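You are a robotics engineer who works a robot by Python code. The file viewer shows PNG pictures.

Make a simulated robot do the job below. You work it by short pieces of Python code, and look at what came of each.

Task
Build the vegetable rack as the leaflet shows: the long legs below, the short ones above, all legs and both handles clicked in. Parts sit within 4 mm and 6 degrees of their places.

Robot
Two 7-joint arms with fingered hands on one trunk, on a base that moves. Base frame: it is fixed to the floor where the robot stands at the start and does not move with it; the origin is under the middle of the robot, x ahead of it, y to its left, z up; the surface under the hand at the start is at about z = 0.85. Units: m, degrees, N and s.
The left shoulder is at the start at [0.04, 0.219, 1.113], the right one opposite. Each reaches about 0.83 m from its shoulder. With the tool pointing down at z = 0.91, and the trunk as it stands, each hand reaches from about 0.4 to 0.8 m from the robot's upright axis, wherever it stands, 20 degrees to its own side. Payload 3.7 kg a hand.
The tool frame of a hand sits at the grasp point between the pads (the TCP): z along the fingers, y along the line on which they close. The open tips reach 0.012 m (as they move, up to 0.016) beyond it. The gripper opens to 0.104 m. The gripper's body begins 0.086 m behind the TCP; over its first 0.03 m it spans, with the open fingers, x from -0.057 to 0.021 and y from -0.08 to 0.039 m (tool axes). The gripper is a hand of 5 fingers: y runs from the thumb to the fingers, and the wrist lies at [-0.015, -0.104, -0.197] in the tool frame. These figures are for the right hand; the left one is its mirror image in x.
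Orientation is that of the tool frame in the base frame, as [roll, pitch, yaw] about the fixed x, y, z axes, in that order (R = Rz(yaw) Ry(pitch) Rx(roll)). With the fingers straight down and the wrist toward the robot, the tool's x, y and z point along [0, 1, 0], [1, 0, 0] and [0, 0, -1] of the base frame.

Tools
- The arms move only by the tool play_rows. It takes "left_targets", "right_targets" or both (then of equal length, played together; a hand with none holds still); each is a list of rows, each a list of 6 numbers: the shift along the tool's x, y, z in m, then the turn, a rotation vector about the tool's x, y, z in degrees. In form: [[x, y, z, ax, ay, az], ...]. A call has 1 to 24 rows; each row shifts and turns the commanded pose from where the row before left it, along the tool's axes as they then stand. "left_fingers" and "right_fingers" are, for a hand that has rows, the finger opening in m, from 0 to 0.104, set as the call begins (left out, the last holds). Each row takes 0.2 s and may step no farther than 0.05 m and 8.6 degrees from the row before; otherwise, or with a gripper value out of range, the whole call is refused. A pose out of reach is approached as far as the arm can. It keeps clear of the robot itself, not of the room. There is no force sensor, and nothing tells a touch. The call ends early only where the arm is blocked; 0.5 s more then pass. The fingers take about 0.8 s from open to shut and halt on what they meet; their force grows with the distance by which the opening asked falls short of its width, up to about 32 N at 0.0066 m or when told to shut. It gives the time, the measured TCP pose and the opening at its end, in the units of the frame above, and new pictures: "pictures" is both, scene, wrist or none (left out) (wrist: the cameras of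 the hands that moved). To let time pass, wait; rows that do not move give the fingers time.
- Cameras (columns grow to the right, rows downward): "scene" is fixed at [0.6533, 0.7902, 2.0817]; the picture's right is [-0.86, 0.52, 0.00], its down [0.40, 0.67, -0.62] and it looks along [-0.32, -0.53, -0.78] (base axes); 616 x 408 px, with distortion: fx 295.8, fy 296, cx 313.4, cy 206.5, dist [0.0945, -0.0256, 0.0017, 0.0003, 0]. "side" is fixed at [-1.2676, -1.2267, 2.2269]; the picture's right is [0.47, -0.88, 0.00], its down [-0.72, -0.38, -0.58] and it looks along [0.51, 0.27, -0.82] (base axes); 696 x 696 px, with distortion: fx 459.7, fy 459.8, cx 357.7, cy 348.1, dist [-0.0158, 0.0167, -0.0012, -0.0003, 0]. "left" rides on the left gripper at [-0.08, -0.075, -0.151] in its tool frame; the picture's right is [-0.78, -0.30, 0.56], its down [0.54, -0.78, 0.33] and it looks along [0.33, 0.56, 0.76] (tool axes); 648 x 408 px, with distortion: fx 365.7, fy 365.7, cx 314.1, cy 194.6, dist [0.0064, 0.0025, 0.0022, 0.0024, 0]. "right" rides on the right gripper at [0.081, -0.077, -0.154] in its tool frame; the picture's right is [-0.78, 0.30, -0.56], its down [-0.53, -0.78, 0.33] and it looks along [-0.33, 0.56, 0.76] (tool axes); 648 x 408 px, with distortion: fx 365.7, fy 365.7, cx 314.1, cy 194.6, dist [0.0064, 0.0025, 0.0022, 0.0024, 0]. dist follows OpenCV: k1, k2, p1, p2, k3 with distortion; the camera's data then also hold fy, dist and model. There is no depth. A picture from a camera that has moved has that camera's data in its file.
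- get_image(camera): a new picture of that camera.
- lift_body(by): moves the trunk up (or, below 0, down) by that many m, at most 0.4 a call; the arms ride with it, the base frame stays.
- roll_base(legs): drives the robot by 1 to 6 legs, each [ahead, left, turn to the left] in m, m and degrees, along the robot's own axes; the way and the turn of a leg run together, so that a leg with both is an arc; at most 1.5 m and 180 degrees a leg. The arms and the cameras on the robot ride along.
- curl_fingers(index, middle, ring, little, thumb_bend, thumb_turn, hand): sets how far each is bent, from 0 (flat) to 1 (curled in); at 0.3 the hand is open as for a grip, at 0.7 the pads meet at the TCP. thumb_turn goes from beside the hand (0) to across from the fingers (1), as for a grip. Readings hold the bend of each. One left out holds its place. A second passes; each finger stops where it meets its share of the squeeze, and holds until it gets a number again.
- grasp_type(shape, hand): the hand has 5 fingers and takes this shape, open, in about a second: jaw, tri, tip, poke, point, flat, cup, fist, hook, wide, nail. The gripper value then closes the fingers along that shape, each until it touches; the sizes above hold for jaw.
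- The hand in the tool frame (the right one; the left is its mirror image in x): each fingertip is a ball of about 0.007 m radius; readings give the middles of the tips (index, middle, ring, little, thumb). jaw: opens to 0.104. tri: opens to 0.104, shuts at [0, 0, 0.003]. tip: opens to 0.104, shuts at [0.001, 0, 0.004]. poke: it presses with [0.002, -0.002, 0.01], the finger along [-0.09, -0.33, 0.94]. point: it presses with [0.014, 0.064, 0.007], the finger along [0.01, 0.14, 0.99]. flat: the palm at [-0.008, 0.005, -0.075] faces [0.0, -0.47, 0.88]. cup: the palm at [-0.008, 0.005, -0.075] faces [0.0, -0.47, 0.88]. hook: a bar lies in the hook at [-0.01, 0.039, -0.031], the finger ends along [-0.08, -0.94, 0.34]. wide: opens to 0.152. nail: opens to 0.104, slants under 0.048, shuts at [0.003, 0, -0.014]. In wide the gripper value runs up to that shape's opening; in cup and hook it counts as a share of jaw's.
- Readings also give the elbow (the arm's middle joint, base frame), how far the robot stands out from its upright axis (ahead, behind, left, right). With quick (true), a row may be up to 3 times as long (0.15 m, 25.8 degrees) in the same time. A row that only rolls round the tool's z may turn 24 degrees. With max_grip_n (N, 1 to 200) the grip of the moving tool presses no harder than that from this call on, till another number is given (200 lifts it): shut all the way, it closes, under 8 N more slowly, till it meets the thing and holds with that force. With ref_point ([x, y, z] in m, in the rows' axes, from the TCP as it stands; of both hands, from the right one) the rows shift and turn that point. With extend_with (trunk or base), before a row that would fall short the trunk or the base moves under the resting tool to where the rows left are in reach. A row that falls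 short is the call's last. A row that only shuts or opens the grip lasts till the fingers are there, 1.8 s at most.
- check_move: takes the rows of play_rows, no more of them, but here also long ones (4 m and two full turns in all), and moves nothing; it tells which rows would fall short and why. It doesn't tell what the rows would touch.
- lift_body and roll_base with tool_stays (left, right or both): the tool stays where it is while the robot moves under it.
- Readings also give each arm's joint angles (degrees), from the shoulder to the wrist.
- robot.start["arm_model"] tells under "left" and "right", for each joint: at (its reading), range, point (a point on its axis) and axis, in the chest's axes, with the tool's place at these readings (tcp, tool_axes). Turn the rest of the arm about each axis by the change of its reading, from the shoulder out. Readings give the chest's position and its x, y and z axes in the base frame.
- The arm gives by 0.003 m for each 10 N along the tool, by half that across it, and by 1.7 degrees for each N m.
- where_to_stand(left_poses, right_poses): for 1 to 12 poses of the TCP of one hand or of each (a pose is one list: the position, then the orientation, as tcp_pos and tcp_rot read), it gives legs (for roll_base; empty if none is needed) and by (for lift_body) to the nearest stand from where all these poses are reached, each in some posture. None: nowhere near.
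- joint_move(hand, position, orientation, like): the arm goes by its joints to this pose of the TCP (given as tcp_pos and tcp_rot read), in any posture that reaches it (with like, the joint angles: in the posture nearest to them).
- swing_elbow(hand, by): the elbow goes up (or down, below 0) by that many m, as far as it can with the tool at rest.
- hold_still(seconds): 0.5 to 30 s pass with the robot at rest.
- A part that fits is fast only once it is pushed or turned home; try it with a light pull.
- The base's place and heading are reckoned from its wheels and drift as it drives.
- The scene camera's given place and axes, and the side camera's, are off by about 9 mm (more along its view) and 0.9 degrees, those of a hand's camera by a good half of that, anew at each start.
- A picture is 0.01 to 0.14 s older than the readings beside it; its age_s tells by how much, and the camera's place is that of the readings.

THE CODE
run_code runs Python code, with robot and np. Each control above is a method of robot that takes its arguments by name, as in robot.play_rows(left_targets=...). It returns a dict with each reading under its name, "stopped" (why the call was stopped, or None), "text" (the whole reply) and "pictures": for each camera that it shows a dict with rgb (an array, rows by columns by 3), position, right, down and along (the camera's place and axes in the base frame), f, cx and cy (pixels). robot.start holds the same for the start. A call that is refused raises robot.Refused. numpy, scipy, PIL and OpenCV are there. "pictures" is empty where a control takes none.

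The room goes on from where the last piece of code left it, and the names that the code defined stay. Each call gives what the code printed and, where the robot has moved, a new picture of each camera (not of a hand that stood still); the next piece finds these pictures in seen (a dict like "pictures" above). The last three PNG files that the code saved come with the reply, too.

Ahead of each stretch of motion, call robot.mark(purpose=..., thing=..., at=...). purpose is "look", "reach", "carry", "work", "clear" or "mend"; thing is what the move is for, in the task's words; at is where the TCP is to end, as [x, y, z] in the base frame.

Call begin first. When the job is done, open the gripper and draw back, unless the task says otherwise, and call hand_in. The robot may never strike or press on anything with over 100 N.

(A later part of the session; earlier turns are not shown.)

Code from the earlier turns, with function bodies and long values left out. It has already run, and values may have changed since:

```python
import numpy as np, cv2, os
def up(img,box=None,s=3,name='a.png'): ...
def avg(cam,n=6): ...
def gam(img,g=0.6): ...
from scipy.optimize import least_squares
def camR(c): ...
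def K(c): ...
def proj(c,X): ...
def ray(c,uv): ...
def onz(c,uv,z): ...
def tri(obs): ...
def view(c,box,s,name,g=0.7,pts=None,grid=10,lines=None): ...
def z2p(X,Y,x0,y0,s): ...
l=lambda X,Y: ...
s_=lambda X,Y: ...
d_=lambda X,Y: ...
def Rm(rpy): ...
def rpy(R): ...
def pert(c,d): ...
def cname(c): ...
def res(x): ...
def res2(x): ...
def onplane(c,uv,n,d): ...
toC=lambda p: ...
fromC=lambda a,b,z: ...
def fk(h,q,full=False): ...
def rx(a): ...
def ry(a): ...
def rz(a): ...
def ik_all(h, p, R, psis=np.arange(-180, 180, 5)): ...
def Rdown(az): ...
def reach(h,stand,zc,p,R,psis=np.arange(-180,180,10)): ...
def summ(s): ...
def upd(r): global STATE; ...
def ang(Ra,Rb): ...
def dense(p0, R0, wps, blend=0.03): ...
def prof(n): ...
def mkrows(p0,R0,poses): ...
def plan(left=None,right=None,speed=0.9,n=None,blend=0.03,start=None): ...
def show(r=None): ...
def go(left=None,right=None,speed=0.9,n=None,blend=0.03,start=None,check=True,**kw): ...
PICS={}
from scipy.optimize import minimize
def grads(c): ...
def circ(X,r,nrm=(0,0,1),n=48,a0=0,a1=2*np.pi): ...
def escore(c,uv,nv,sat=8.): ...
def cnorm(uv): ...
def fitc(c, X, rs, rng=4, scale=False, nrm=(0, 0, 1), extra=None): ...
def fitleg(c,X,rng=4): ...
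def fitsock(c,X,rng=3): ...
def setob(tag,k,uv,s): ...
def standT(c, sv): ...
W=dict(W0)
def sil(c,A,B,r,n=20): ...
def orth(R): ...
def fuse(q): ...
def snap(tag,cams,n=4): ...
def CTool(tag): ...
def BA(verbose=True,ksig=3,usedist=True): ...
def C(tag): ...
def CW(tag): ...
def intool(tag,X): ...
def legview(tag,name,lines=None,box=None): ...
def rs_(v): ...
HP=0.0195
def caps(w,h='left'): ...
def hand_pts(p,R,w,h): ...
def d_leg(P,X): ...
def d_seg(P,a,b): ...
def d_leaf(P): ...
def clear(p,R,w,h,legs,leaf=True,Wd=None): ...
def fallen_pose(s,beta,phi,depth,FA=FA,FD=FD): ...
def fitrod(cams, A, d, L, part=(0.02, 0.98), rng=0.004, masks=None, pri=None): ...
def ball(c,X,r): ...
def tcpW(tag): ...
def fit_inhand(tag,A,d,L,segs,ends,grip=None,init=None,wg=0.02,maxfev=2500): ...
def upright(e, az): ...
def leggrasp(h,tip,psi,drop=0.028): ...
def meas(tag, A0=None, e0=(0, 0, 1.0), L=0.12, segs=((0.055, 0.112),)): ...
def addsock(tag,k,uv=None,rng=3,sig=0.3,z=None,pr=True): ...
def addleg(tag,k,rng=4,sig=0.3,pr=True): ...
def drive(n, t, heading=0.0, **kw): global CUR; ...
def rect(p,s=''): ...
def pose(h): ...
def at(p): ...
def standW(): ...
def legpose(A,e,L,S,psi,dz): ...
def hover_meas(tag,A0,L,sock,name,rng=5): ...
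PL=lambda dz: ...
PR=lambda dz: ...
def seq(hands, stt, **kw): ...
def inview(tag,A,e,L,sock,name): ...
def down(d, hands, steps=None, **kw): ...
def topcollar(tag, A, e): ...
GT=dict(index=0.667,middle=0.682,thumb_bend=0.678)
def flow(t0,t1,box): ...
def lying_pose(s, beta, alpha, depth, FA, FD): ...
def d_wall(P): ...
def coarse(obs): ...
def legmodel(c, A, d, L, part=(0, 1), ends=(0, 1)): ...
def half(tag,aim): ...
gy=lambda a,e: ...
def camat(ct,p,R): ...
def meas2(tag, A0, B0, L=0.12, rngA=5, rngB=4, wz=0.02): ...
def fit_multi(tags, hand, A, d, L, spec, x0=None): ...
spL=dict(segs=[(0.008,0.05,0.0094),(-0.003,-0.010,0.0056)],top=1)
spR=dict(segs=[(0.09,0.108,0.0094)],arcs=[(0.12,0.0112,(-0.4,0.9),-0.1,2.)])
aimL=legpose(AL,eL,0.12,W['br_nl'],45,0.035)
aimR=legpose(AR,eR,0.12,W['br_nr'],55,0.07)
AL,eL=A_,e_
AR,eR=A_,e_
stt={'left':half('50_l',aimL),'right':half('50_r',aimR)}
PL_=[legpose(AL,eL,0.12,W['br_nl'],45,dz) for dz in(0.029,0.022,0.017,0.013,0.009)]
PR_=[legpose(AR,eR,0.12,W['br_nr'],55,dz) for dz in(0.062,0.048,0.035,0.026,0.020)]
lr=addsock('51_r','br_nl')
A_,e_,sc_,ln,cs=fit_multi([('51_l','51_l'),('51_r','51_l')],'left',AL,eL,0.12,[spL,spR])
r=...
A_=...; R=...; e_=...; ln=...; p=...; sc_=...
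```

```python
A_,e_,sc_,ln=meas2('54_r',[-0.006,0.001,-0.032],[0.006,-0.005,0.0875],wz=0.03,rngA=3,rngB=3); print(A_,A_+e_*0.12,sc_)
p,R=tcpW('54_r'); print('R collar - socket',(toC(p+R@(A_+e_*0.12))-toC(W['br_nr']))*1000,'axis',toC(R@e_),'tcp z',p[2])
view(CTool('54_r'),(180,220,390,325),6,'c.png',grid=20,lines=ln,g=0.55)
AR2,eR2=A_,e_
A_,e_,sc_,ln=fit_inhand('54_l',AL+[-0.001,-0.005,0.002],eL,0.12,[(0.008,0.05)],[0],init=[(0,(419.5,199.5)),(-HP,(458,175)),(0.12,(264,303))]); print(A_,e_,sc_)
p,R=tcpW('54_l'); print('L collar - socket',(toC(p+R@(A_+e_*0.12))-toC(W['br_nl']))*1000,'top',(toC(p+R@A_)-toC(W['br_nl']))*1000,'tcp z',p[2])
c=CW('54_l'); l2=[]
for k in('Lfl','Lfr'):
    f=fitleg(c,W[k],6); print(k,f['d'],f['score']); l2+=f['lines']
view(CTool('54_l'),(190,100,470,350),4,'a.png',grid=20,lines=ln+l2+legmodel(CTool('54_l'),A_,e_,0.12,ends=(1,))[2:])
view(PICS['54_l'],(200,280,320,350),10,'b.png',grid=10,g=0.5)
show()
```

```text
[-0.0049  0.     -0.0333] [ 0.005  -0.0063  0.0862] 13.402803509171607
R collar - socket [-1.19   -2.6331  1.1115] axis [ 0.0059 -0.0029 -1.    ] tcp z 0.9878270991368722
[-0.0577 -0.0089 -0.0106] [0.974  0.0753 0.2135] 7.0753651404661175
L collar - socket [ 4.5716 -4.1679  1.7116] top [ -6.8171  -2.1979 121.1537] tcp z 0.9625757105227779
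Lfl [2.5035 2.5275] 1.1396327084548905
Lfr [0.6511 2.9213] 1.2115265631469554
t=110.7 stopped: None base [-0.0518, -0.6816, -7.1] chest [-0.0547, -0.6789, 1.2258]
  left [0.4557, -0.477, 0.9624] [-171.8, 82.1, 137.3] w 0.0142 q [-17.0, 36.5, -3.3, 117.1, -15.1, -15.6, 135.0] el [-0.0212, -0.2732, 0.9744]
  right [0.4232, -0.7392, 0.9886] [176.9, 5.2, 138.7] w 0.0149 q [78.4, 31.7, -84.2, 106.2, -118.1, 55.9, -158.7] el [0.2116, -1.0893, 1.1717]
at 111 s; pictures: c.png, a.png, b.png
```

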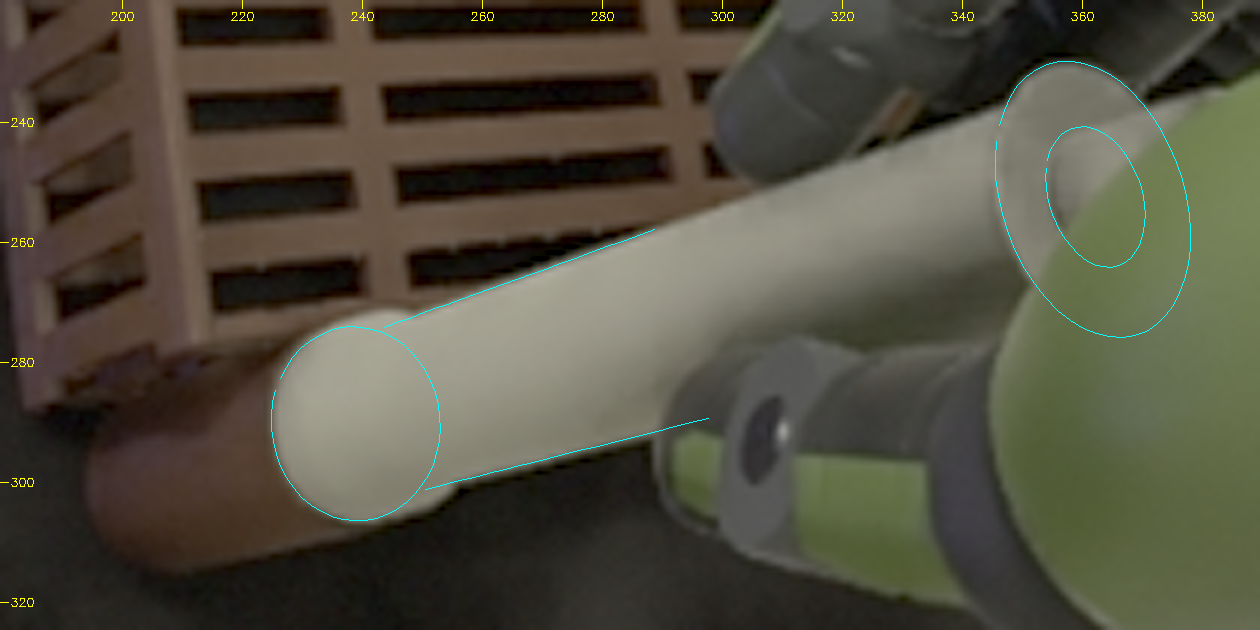

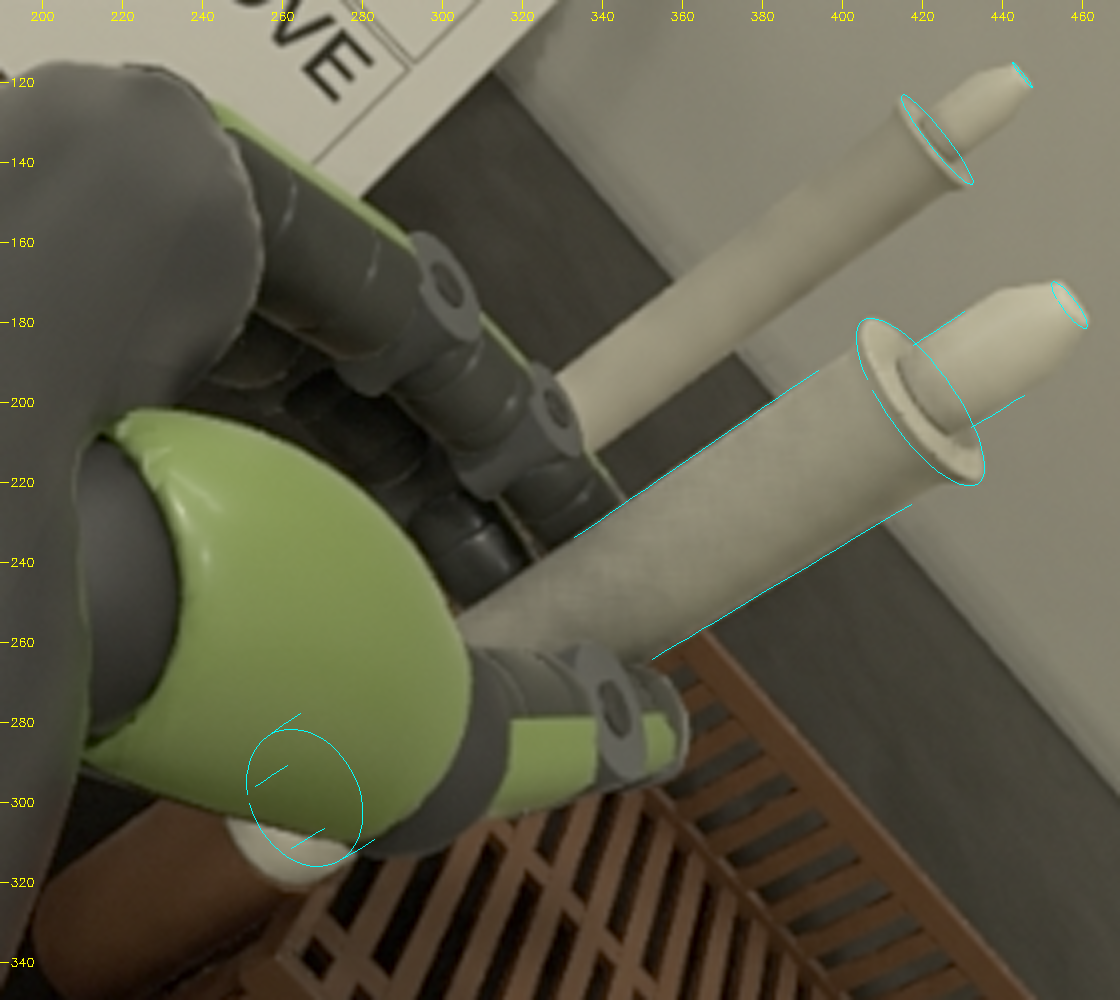

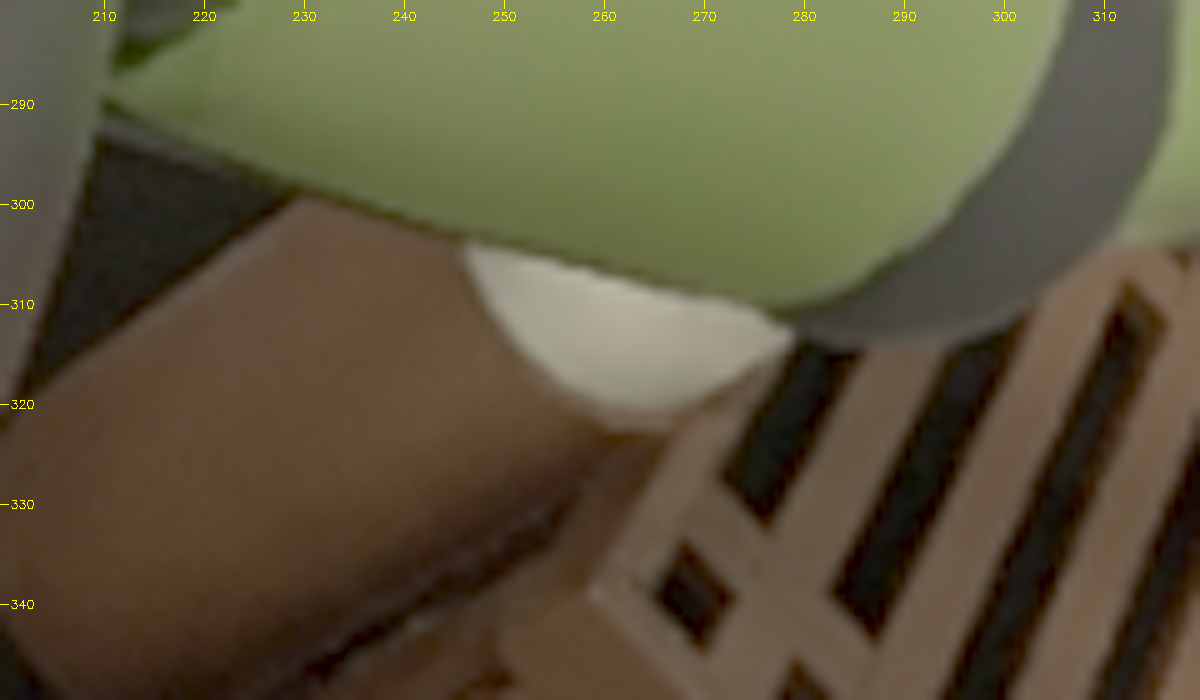

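```python
robot.mark(purpose='work',thing='long leg: light pull to try the click',at=at(pose('right')[0]+[0,0,0.007]))
r=down([-0.003,-0.003,-0.002],['right'])
snap('55',['right','left'],3)
A_,e_,sc_,ln=meas2('55_r',AR2,AR2+eR2*0.12,wz=0.03,rngA=2,rngB=3); print(A_,A_+e_*0.12,sc_)
p,R=tcpW('55_r'); print('R collar - socket',(toC(p+R@(A_+e_*0.12))-toC(W['br_nr']))*1000,'axis',toC(R@e_),'tcp z',p[2])
view(CTool('55_r'),(180,220,390,325),6,'c.png',grid=20,g=0.55)
view(CTool('54_r'),(180,220,390,325),6,'b.png',grid=20,g=0.55)
```

```text
right moved mm [-0.4 -1.   4.8] z 0.9934 [[0.0064, 0.0107, 0.0035], [-0.0105, 0.0094, 0.0031]] [-0.0007, -0.0171, 0.0047] 0.0148
[-0.0019 -0.0026 -0.0342] [ 0.0063 -0.0083  0.0854] 14.353044440047004
R collar - socket [-4.2619 -5.2084  7.0386] axis [ 0.0183 -0.0091 -0.9998] tcp z 0.9931970788221969
at 112 s; pictures: scene, right, side, c.png, b.png
```

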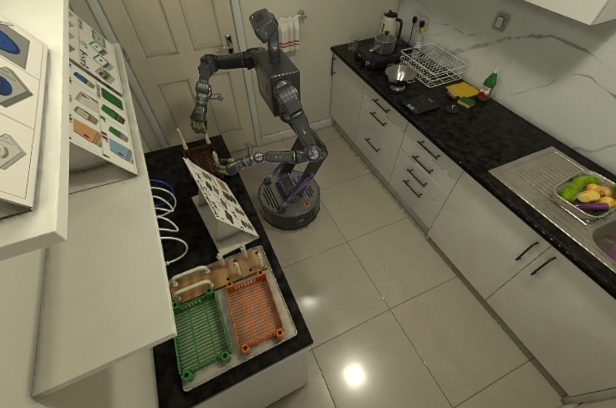

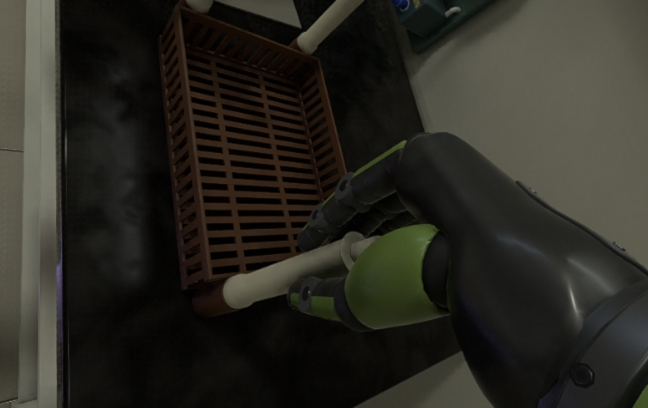

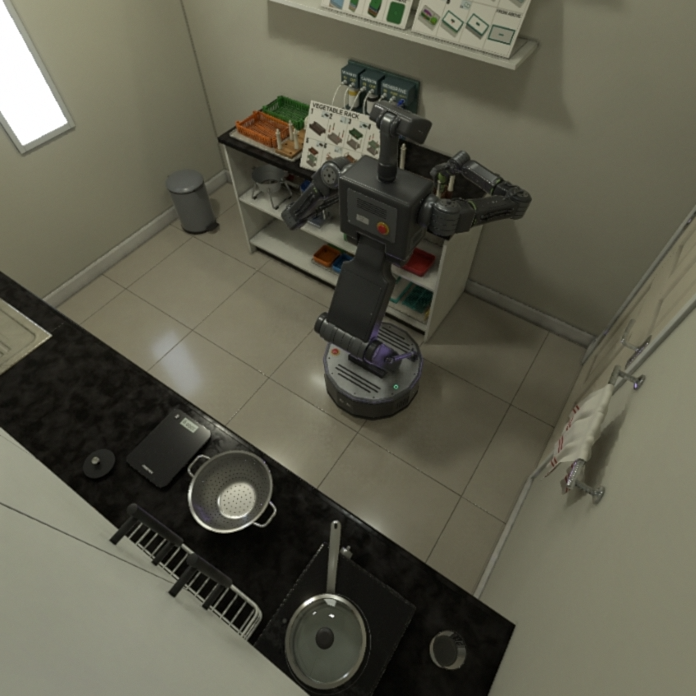

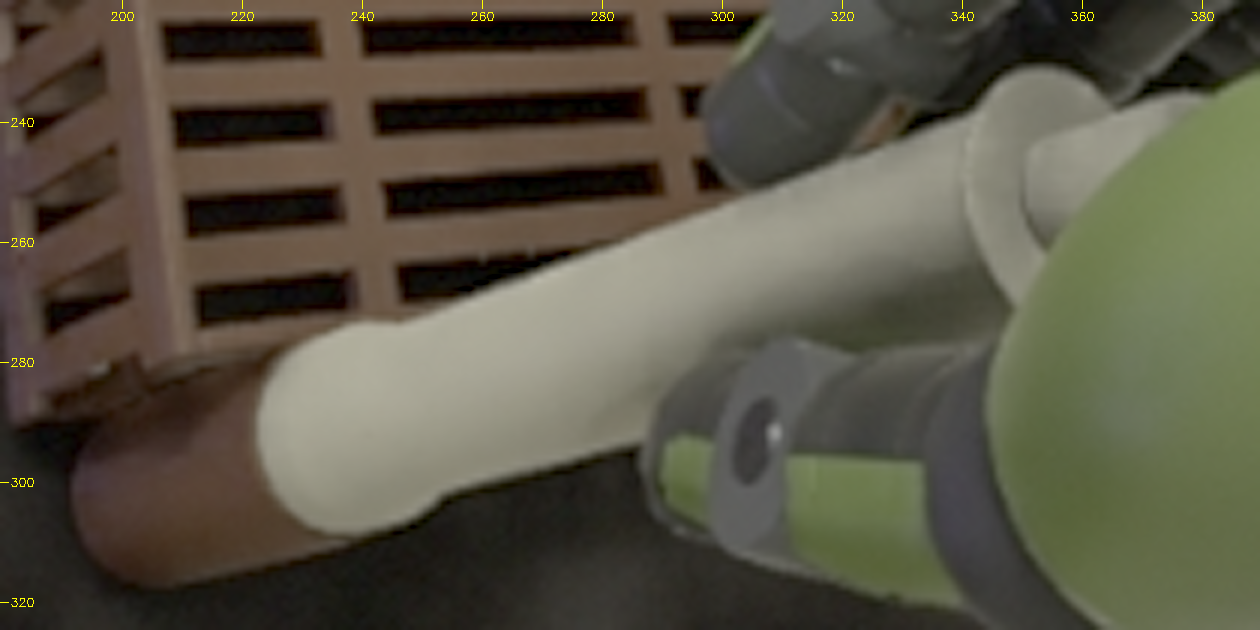

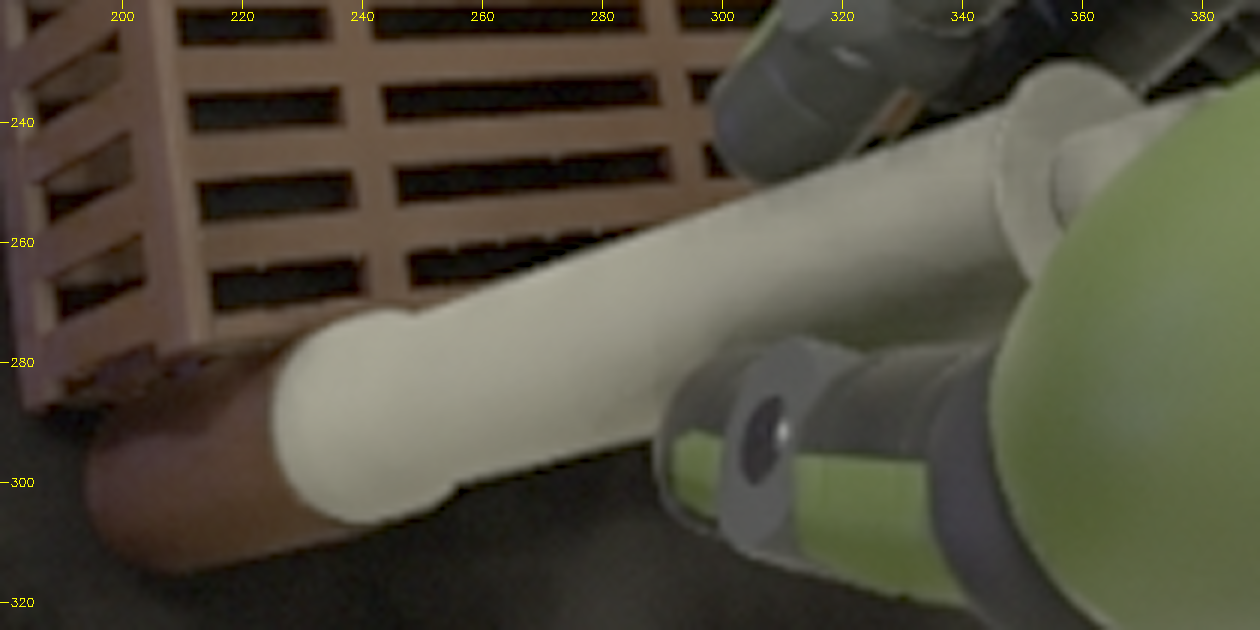

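```python
robot.mark(purpose='work',thing='long leg: light pull to try the click',at=at(pose('left')[0]+[0,0,0.006]))
r=down({'left':[-0.003,-0.003,-0.003],'right':[0.003,0.002,0.001]},['left','right'])
snap('56',['right','left'],3)
view(PICS['56_l'],(190,100,470,350),4,'a.png',grid=20,g=0.6)
view(PICS['56_l'],(200,280,320,350),10,'b.png',grid=10,g=0.5)
c=CW('56_l')
for k in('Lfl','Lfr'):
    f=fitleg(c,W[k],7); print(k,f['d'],f['score'])
```

```text
left moved mm [ 0.4 -0.1  3.9] z 0.9658 [[-0.0053, 0.0107, 0.0043], [0.0096, 0.0101, 0.0046]] [0.0001, -0.0187, 0.0052] 0.0147
right moved mm [ 0.3  0.1 -4.7] z 0.9887 [[0.0062, 0.0142, 0.0044], [-0.0112, 0.0123, 0.0034]] [-0.0007, -0.0161, 0.0054] 0.0156
Lfl [4.9491 1.995 ] 1.2524956271355179
Lfr [2.2749 3.6918] 1.1863486031780999
at 113 s; pictures: scene, right, left, side, a.png, b.png
```

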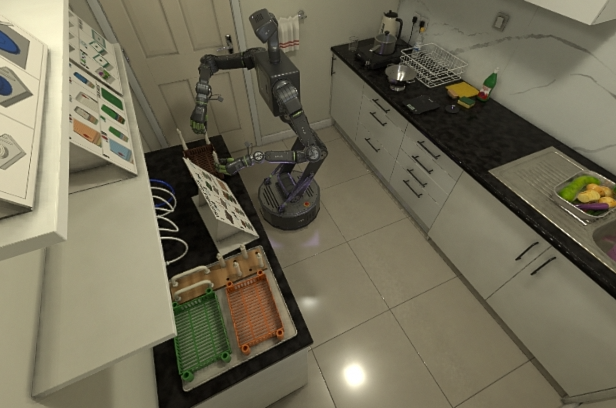

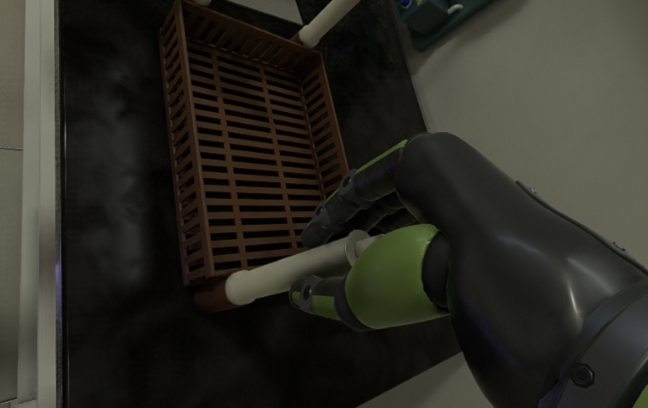

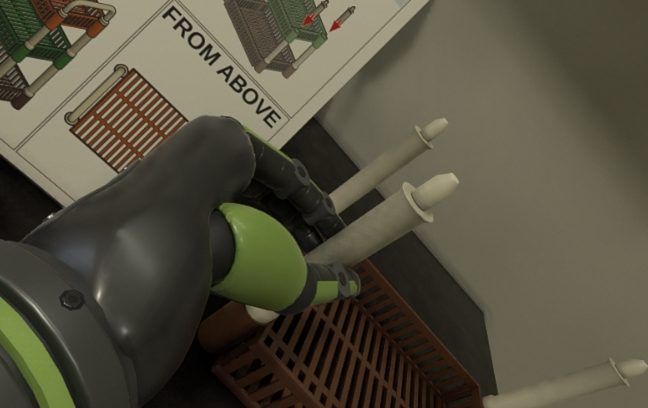

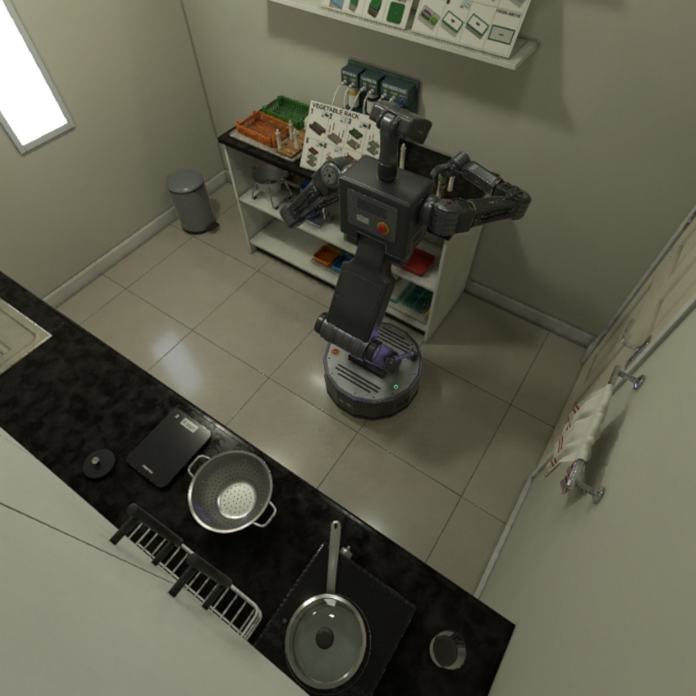

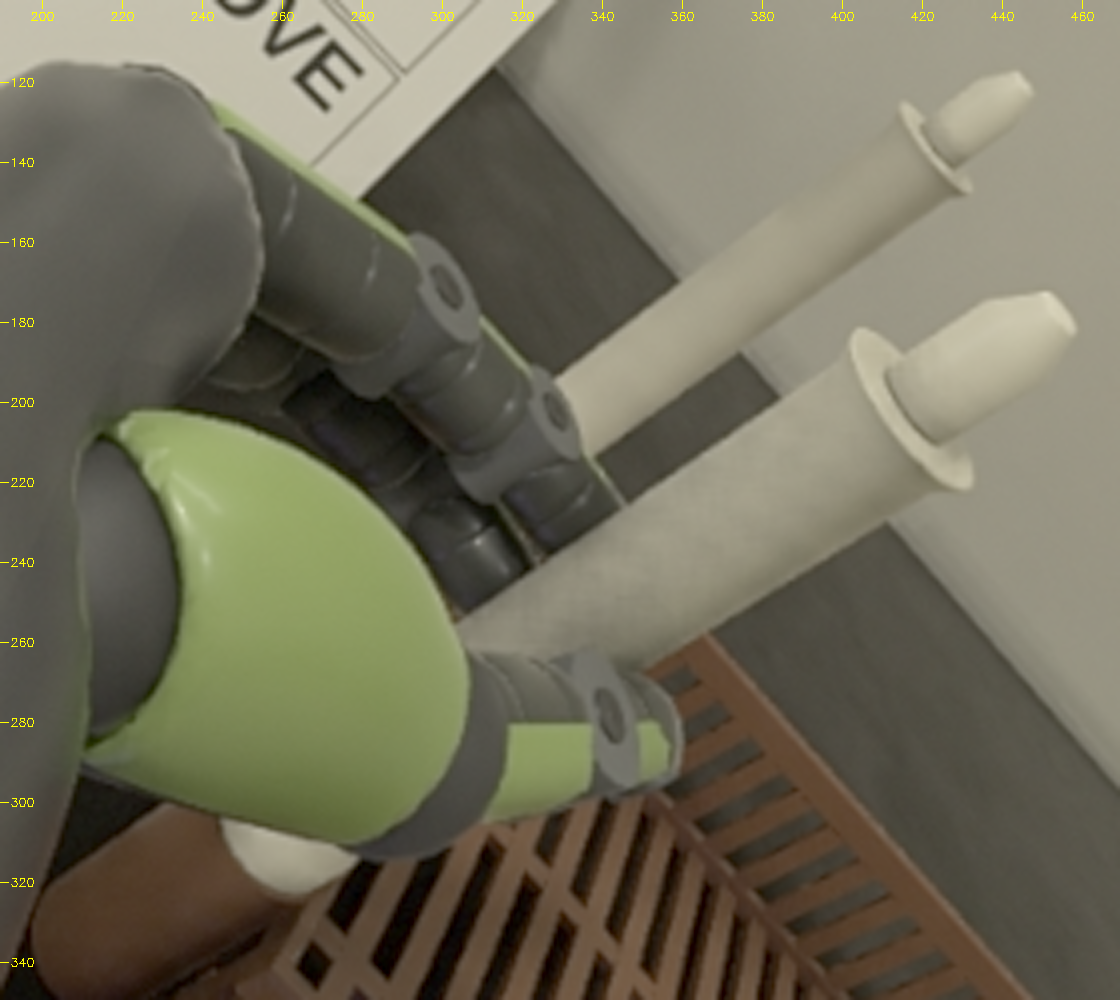

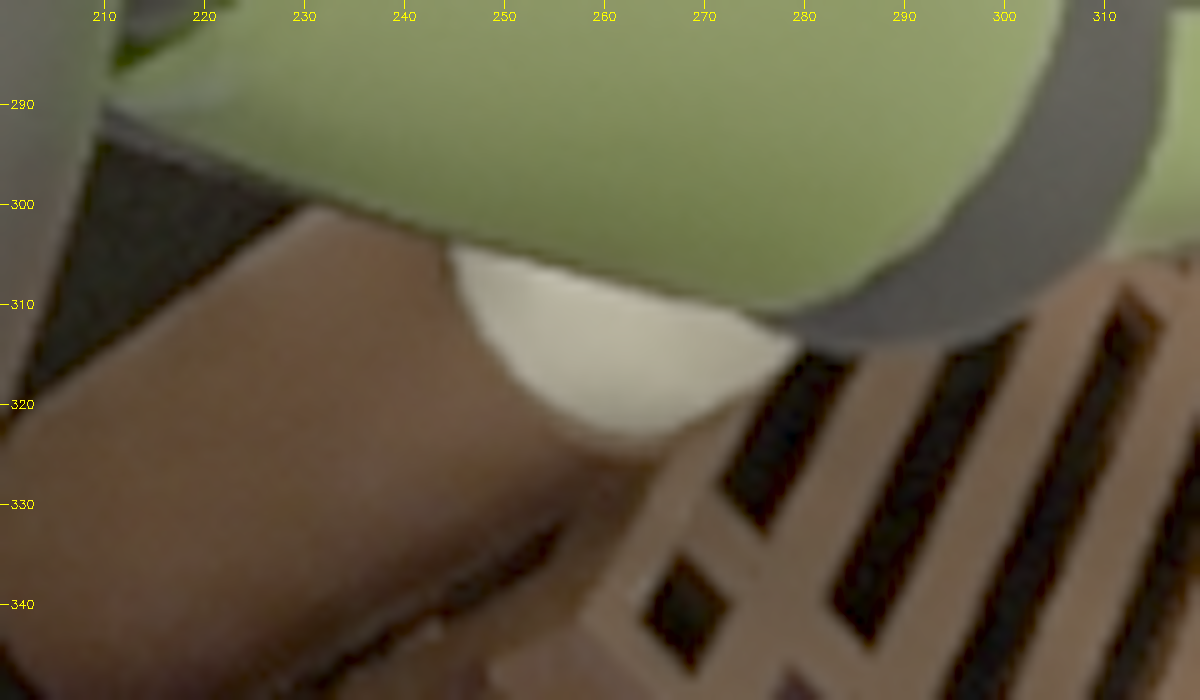

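```python
pl,Rl=pose('left'); pr,Rr=pose('right')
robot.mark(purpose='clear',thing='long legs',at=at(pl-Rl[:,2]*0.06+[0,0,0.02]))
PL_=[(pl-[0,0,0.002],Rl)]*3+[(pl-[0,0,0.002]-Rl[:,2]*s+[0,0,s/3],Rl) for s in(0.010,0.035,0.06)]
up_=-Rr@eR2
PR_=[(pr,Rr)]*3+[(pr+up_*s,Rr) for s in(0.010,0.03,0.048)]
r=seq({'left':PL_,'right':PR_},{'left':(pl,Rl),'right':(pr,Rr)},left_fingers=0.042,right_fingers=0.042)
snap('57',['left','right','scene','side'],4)
W['Lnl']=W['br_nl']+[0,0,0.1395]; W['Lnr']=W['br_nr']+[0,0,0.1395]
for tg,nm in(('57_r','a.png'),('57_l','b.png')):
    c=CW(tg); ls=[proj(c,circ(W[k],0.0125,np.array([0,0,1.]))) for k in('br_nl','br_nr','br_fl','br_fr')]+[proj(c,circ(W[k]-[0,0,HP],0.0112,np.array([0,0,1.]))) for k in('Lfl','Lfr','Lnl','Lnr')]
    view(c,(0,0,648,408),2,nm,grid=50,lines=ls,g=0.6)
```

```text
left short of the aim, mm [-1.2 -0.8  1.1] deg 0.10 [[-0.0097, 0.0286, 0.0043], [0.0088, 0.0275, 0.0041]] [0.0003, -0.0297, 0.0039]
right short of the aim, mm [-0.3 -1.  -0.7] deg 0.14 [[0.0041, 0.0289, 0.0042], [-0.0101, 0.0293, 0.0042]] [0.0003, -0.0286, 0.0025]
at 115 s; pictures: scene, right, left, side, a.png, b.png
```

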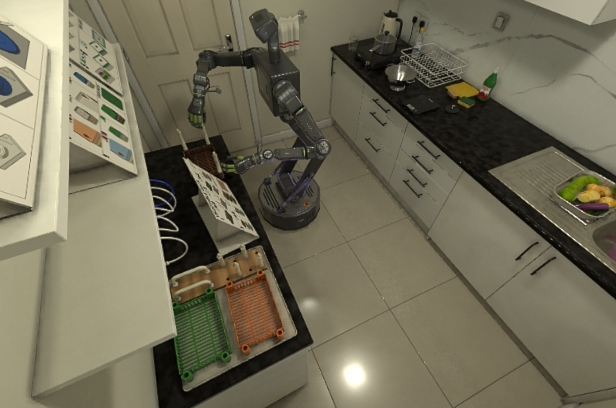

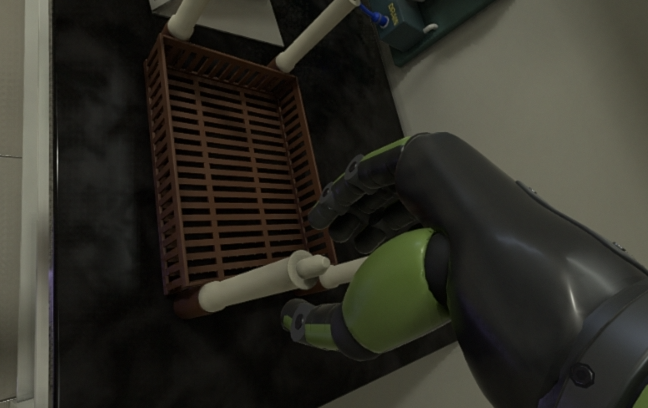

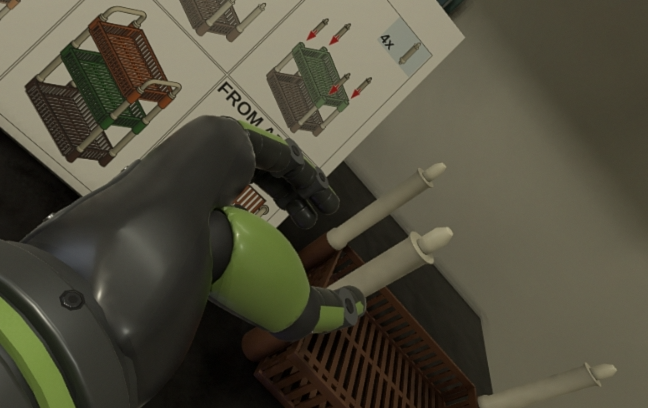

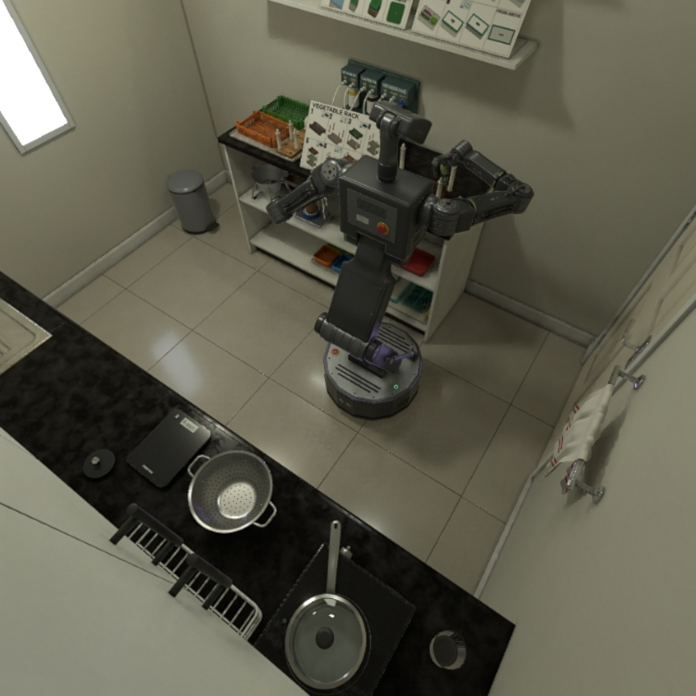

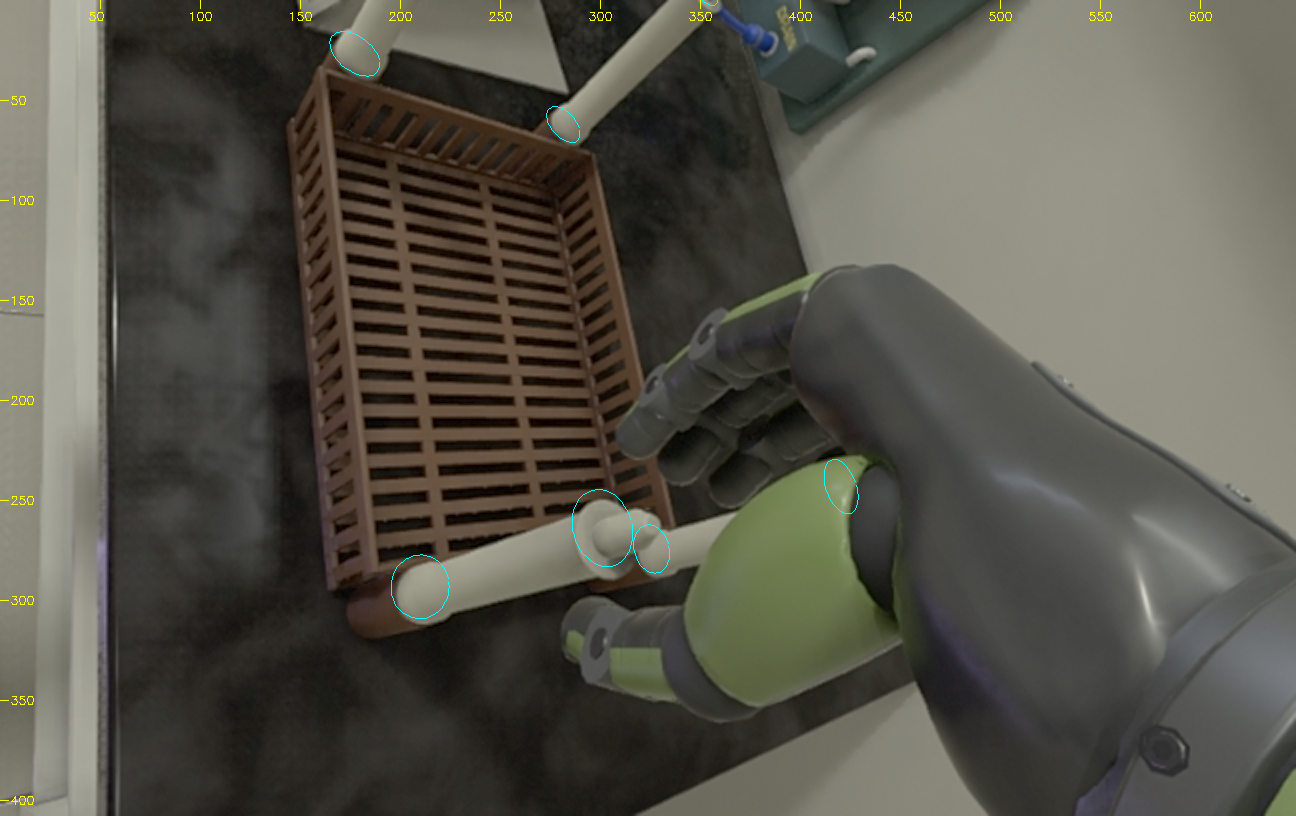

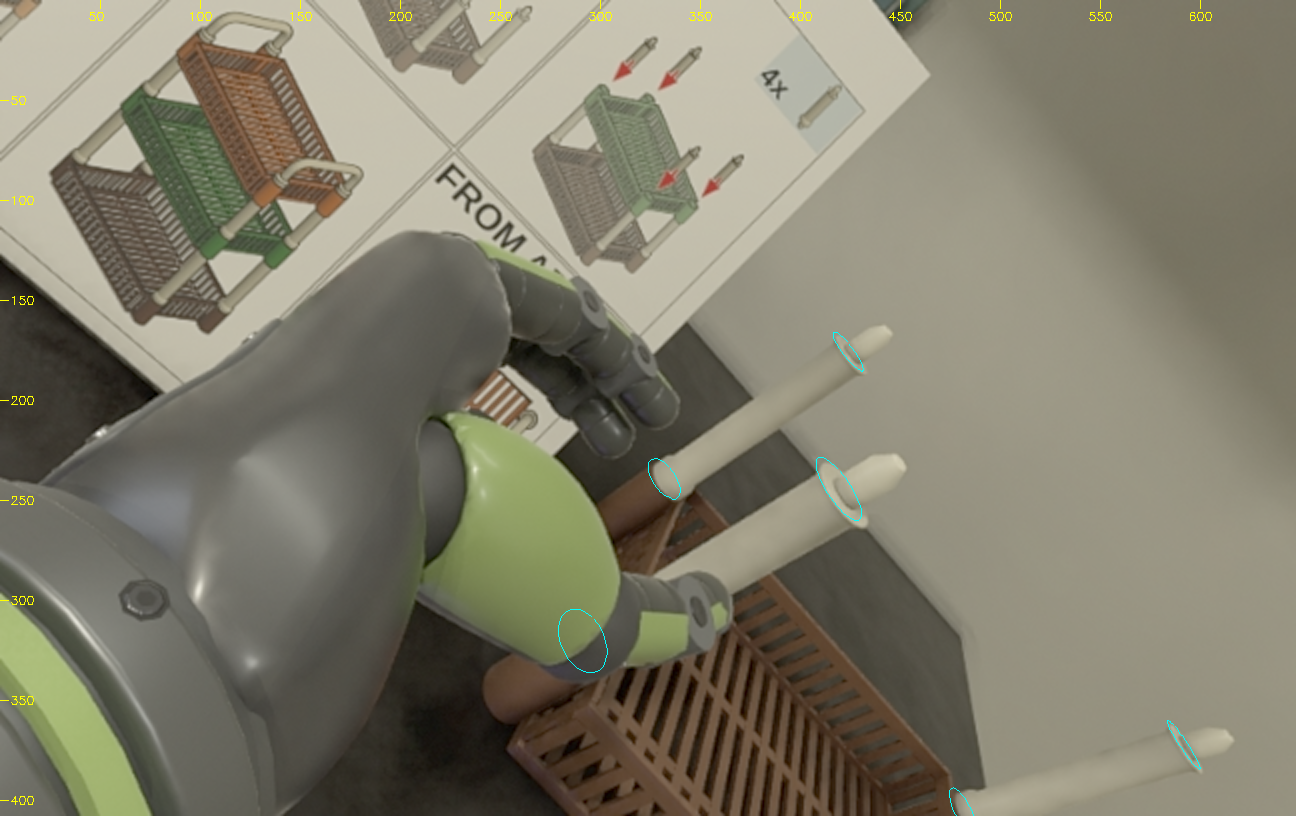

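```python
UP=np.array([0,0,1.])
def fit_lower(c,X,rng=6,rad=0.0112):
    # lower collar of a standing leg: the arc that faces away from the leg's top, plus shaft edges just above
    U=proj(c,circ(X,rad,UP)); d=proj(c,X)[0]-proj(c,X+[0,0,0.05])[0]; d/=np.linalg.norm(d); V=U-U.mean(0); m=V@d>-0.05*np.linalg.norm(V,axis=1); N=cnorm(U)
    S_=sil(c,X+[0,0,0.016],X+[0,0,0.04],0.0094)
    f=lambda o:-(2*escore(c,U[m]+o,N[m]).mean()+sum(escore(c,l_+o,cnorm(l_)[2]).mean() for l_ in S_))
    g=np.arange(-rng,rng+.1,0.5); b=min((f(np.array([i,j])),i,j) for i in g for j in g)
    o=minimize(f,np.array(b[1:]),method='Nelder-Mead',options=dict(initial_simplex=np.array(b[1:])+np.array([[0,0],[.3,0],[0,.3]]),xatol=0.02)).x
    return dict(uv=proj(c,X)[0]+o,d=o,score=-f(o),lines=[U+o]+[l_+o for l_ in S_])
for k in('fl','fr'): W['L'+k]=W['br_'+k]+[0,0,0.1395]
M=[]; L_={'57_l':[],'57_r':[]}
for tg,ks in(('57_l',['fl','nl','fr']),('57_r',['nr'])):
    for k in ks:
        f=fitleg(CW(tg),W['L'+k],7); M.append((tg,k,1,f['uv'])); L_[tg]+=f['lines']; print(tg,k,'tip',f['d'].round(1),round(f['score'],2))
for tg,ks in(('57_l',['fl']),('57_r',['nr','nl','fl'])):
    for k in ks:
        f=fit_lower(CW(tg),W['br_'+k]); M.append((tg,k,0,f['uv'])); L_[tg]+=f['lines']; print(tg,k,'low',f['d'].round(1),round(f['score'],2))
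KS=['nl','fl','fr','nr']; cen=np.mean([W['br_'+k] for k in KS],0)
def res_(x):
    r=[]
    for tg,k,top,uv in M:
        X=cen+rz(x[2]*0.001)@(W['br_'+k]-cen)+np.r_[x[:2],x[3+KS.index(k)]]*0.001+top*np.array([0,0,0.1395])
        j=7+6*(tg=='57_r'); c=pert(CW(tg),np.r_[x[j:j+3]*0.001,x[j+3:j+6]*0.001])
        r+=list((proj(c,X)[0]-uv)/0.35)
    return np.r_[r,x[7:10]/0.6,x[10:13]/1.5,x[13:16]/0.6,x[16:19]/1.5,x[3:7]/5]
s=least_squares(res_,np.zeros(19)); sd=np.sqrt(np.diag(np.linalg.inv(s.jac.T@s.jac)))
print(s.x[:7].round(2),sd[:7].round(2),(s.fun[:2*len(M)]*0.35).round(1))
view(CW('57_l'),(300,140,640,408),3,'a.png',grid=20,lines=L_['57_l'],g=0.6)
view(CW('57_r'),(140,0,380,330),3,'b.png',grid=20,lines=L_['57_r'],g=0.6)
view(CW('57_l'),(305,215,365,265),16,'c.png',grid=10,g=0.6)
```

```text
57_l fl tip [1.9 1.7] 1.25
57_l nl tip [2.7 3.2] 1.54
57_l fr tip [2.7 1.6] 1.36
57_r nr tip [1.9 5.5] 1.67
57_l fl low [1.5 1.6] 10.14
57_r nr low [1.3 4.5] 9.61
57_r nl low [1.3 3.3] 6.98
57_r fl low [1.3 2.3] 9.98
[-0.19 -2.72 -0.06  0.16  0.5   1.26 -0.14] [0.65 0.56 1.64 0.55 0.64 0.79 0.78] [ 0.1  0.2 -0.1 -0.1 -0.  -0.1  0.   0.2  0.1 -0.  -0.  -0.3 -0.1 -0.1 -0.1  0.1]
at 115 s; pictures: a.png, b.png, c.png
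```

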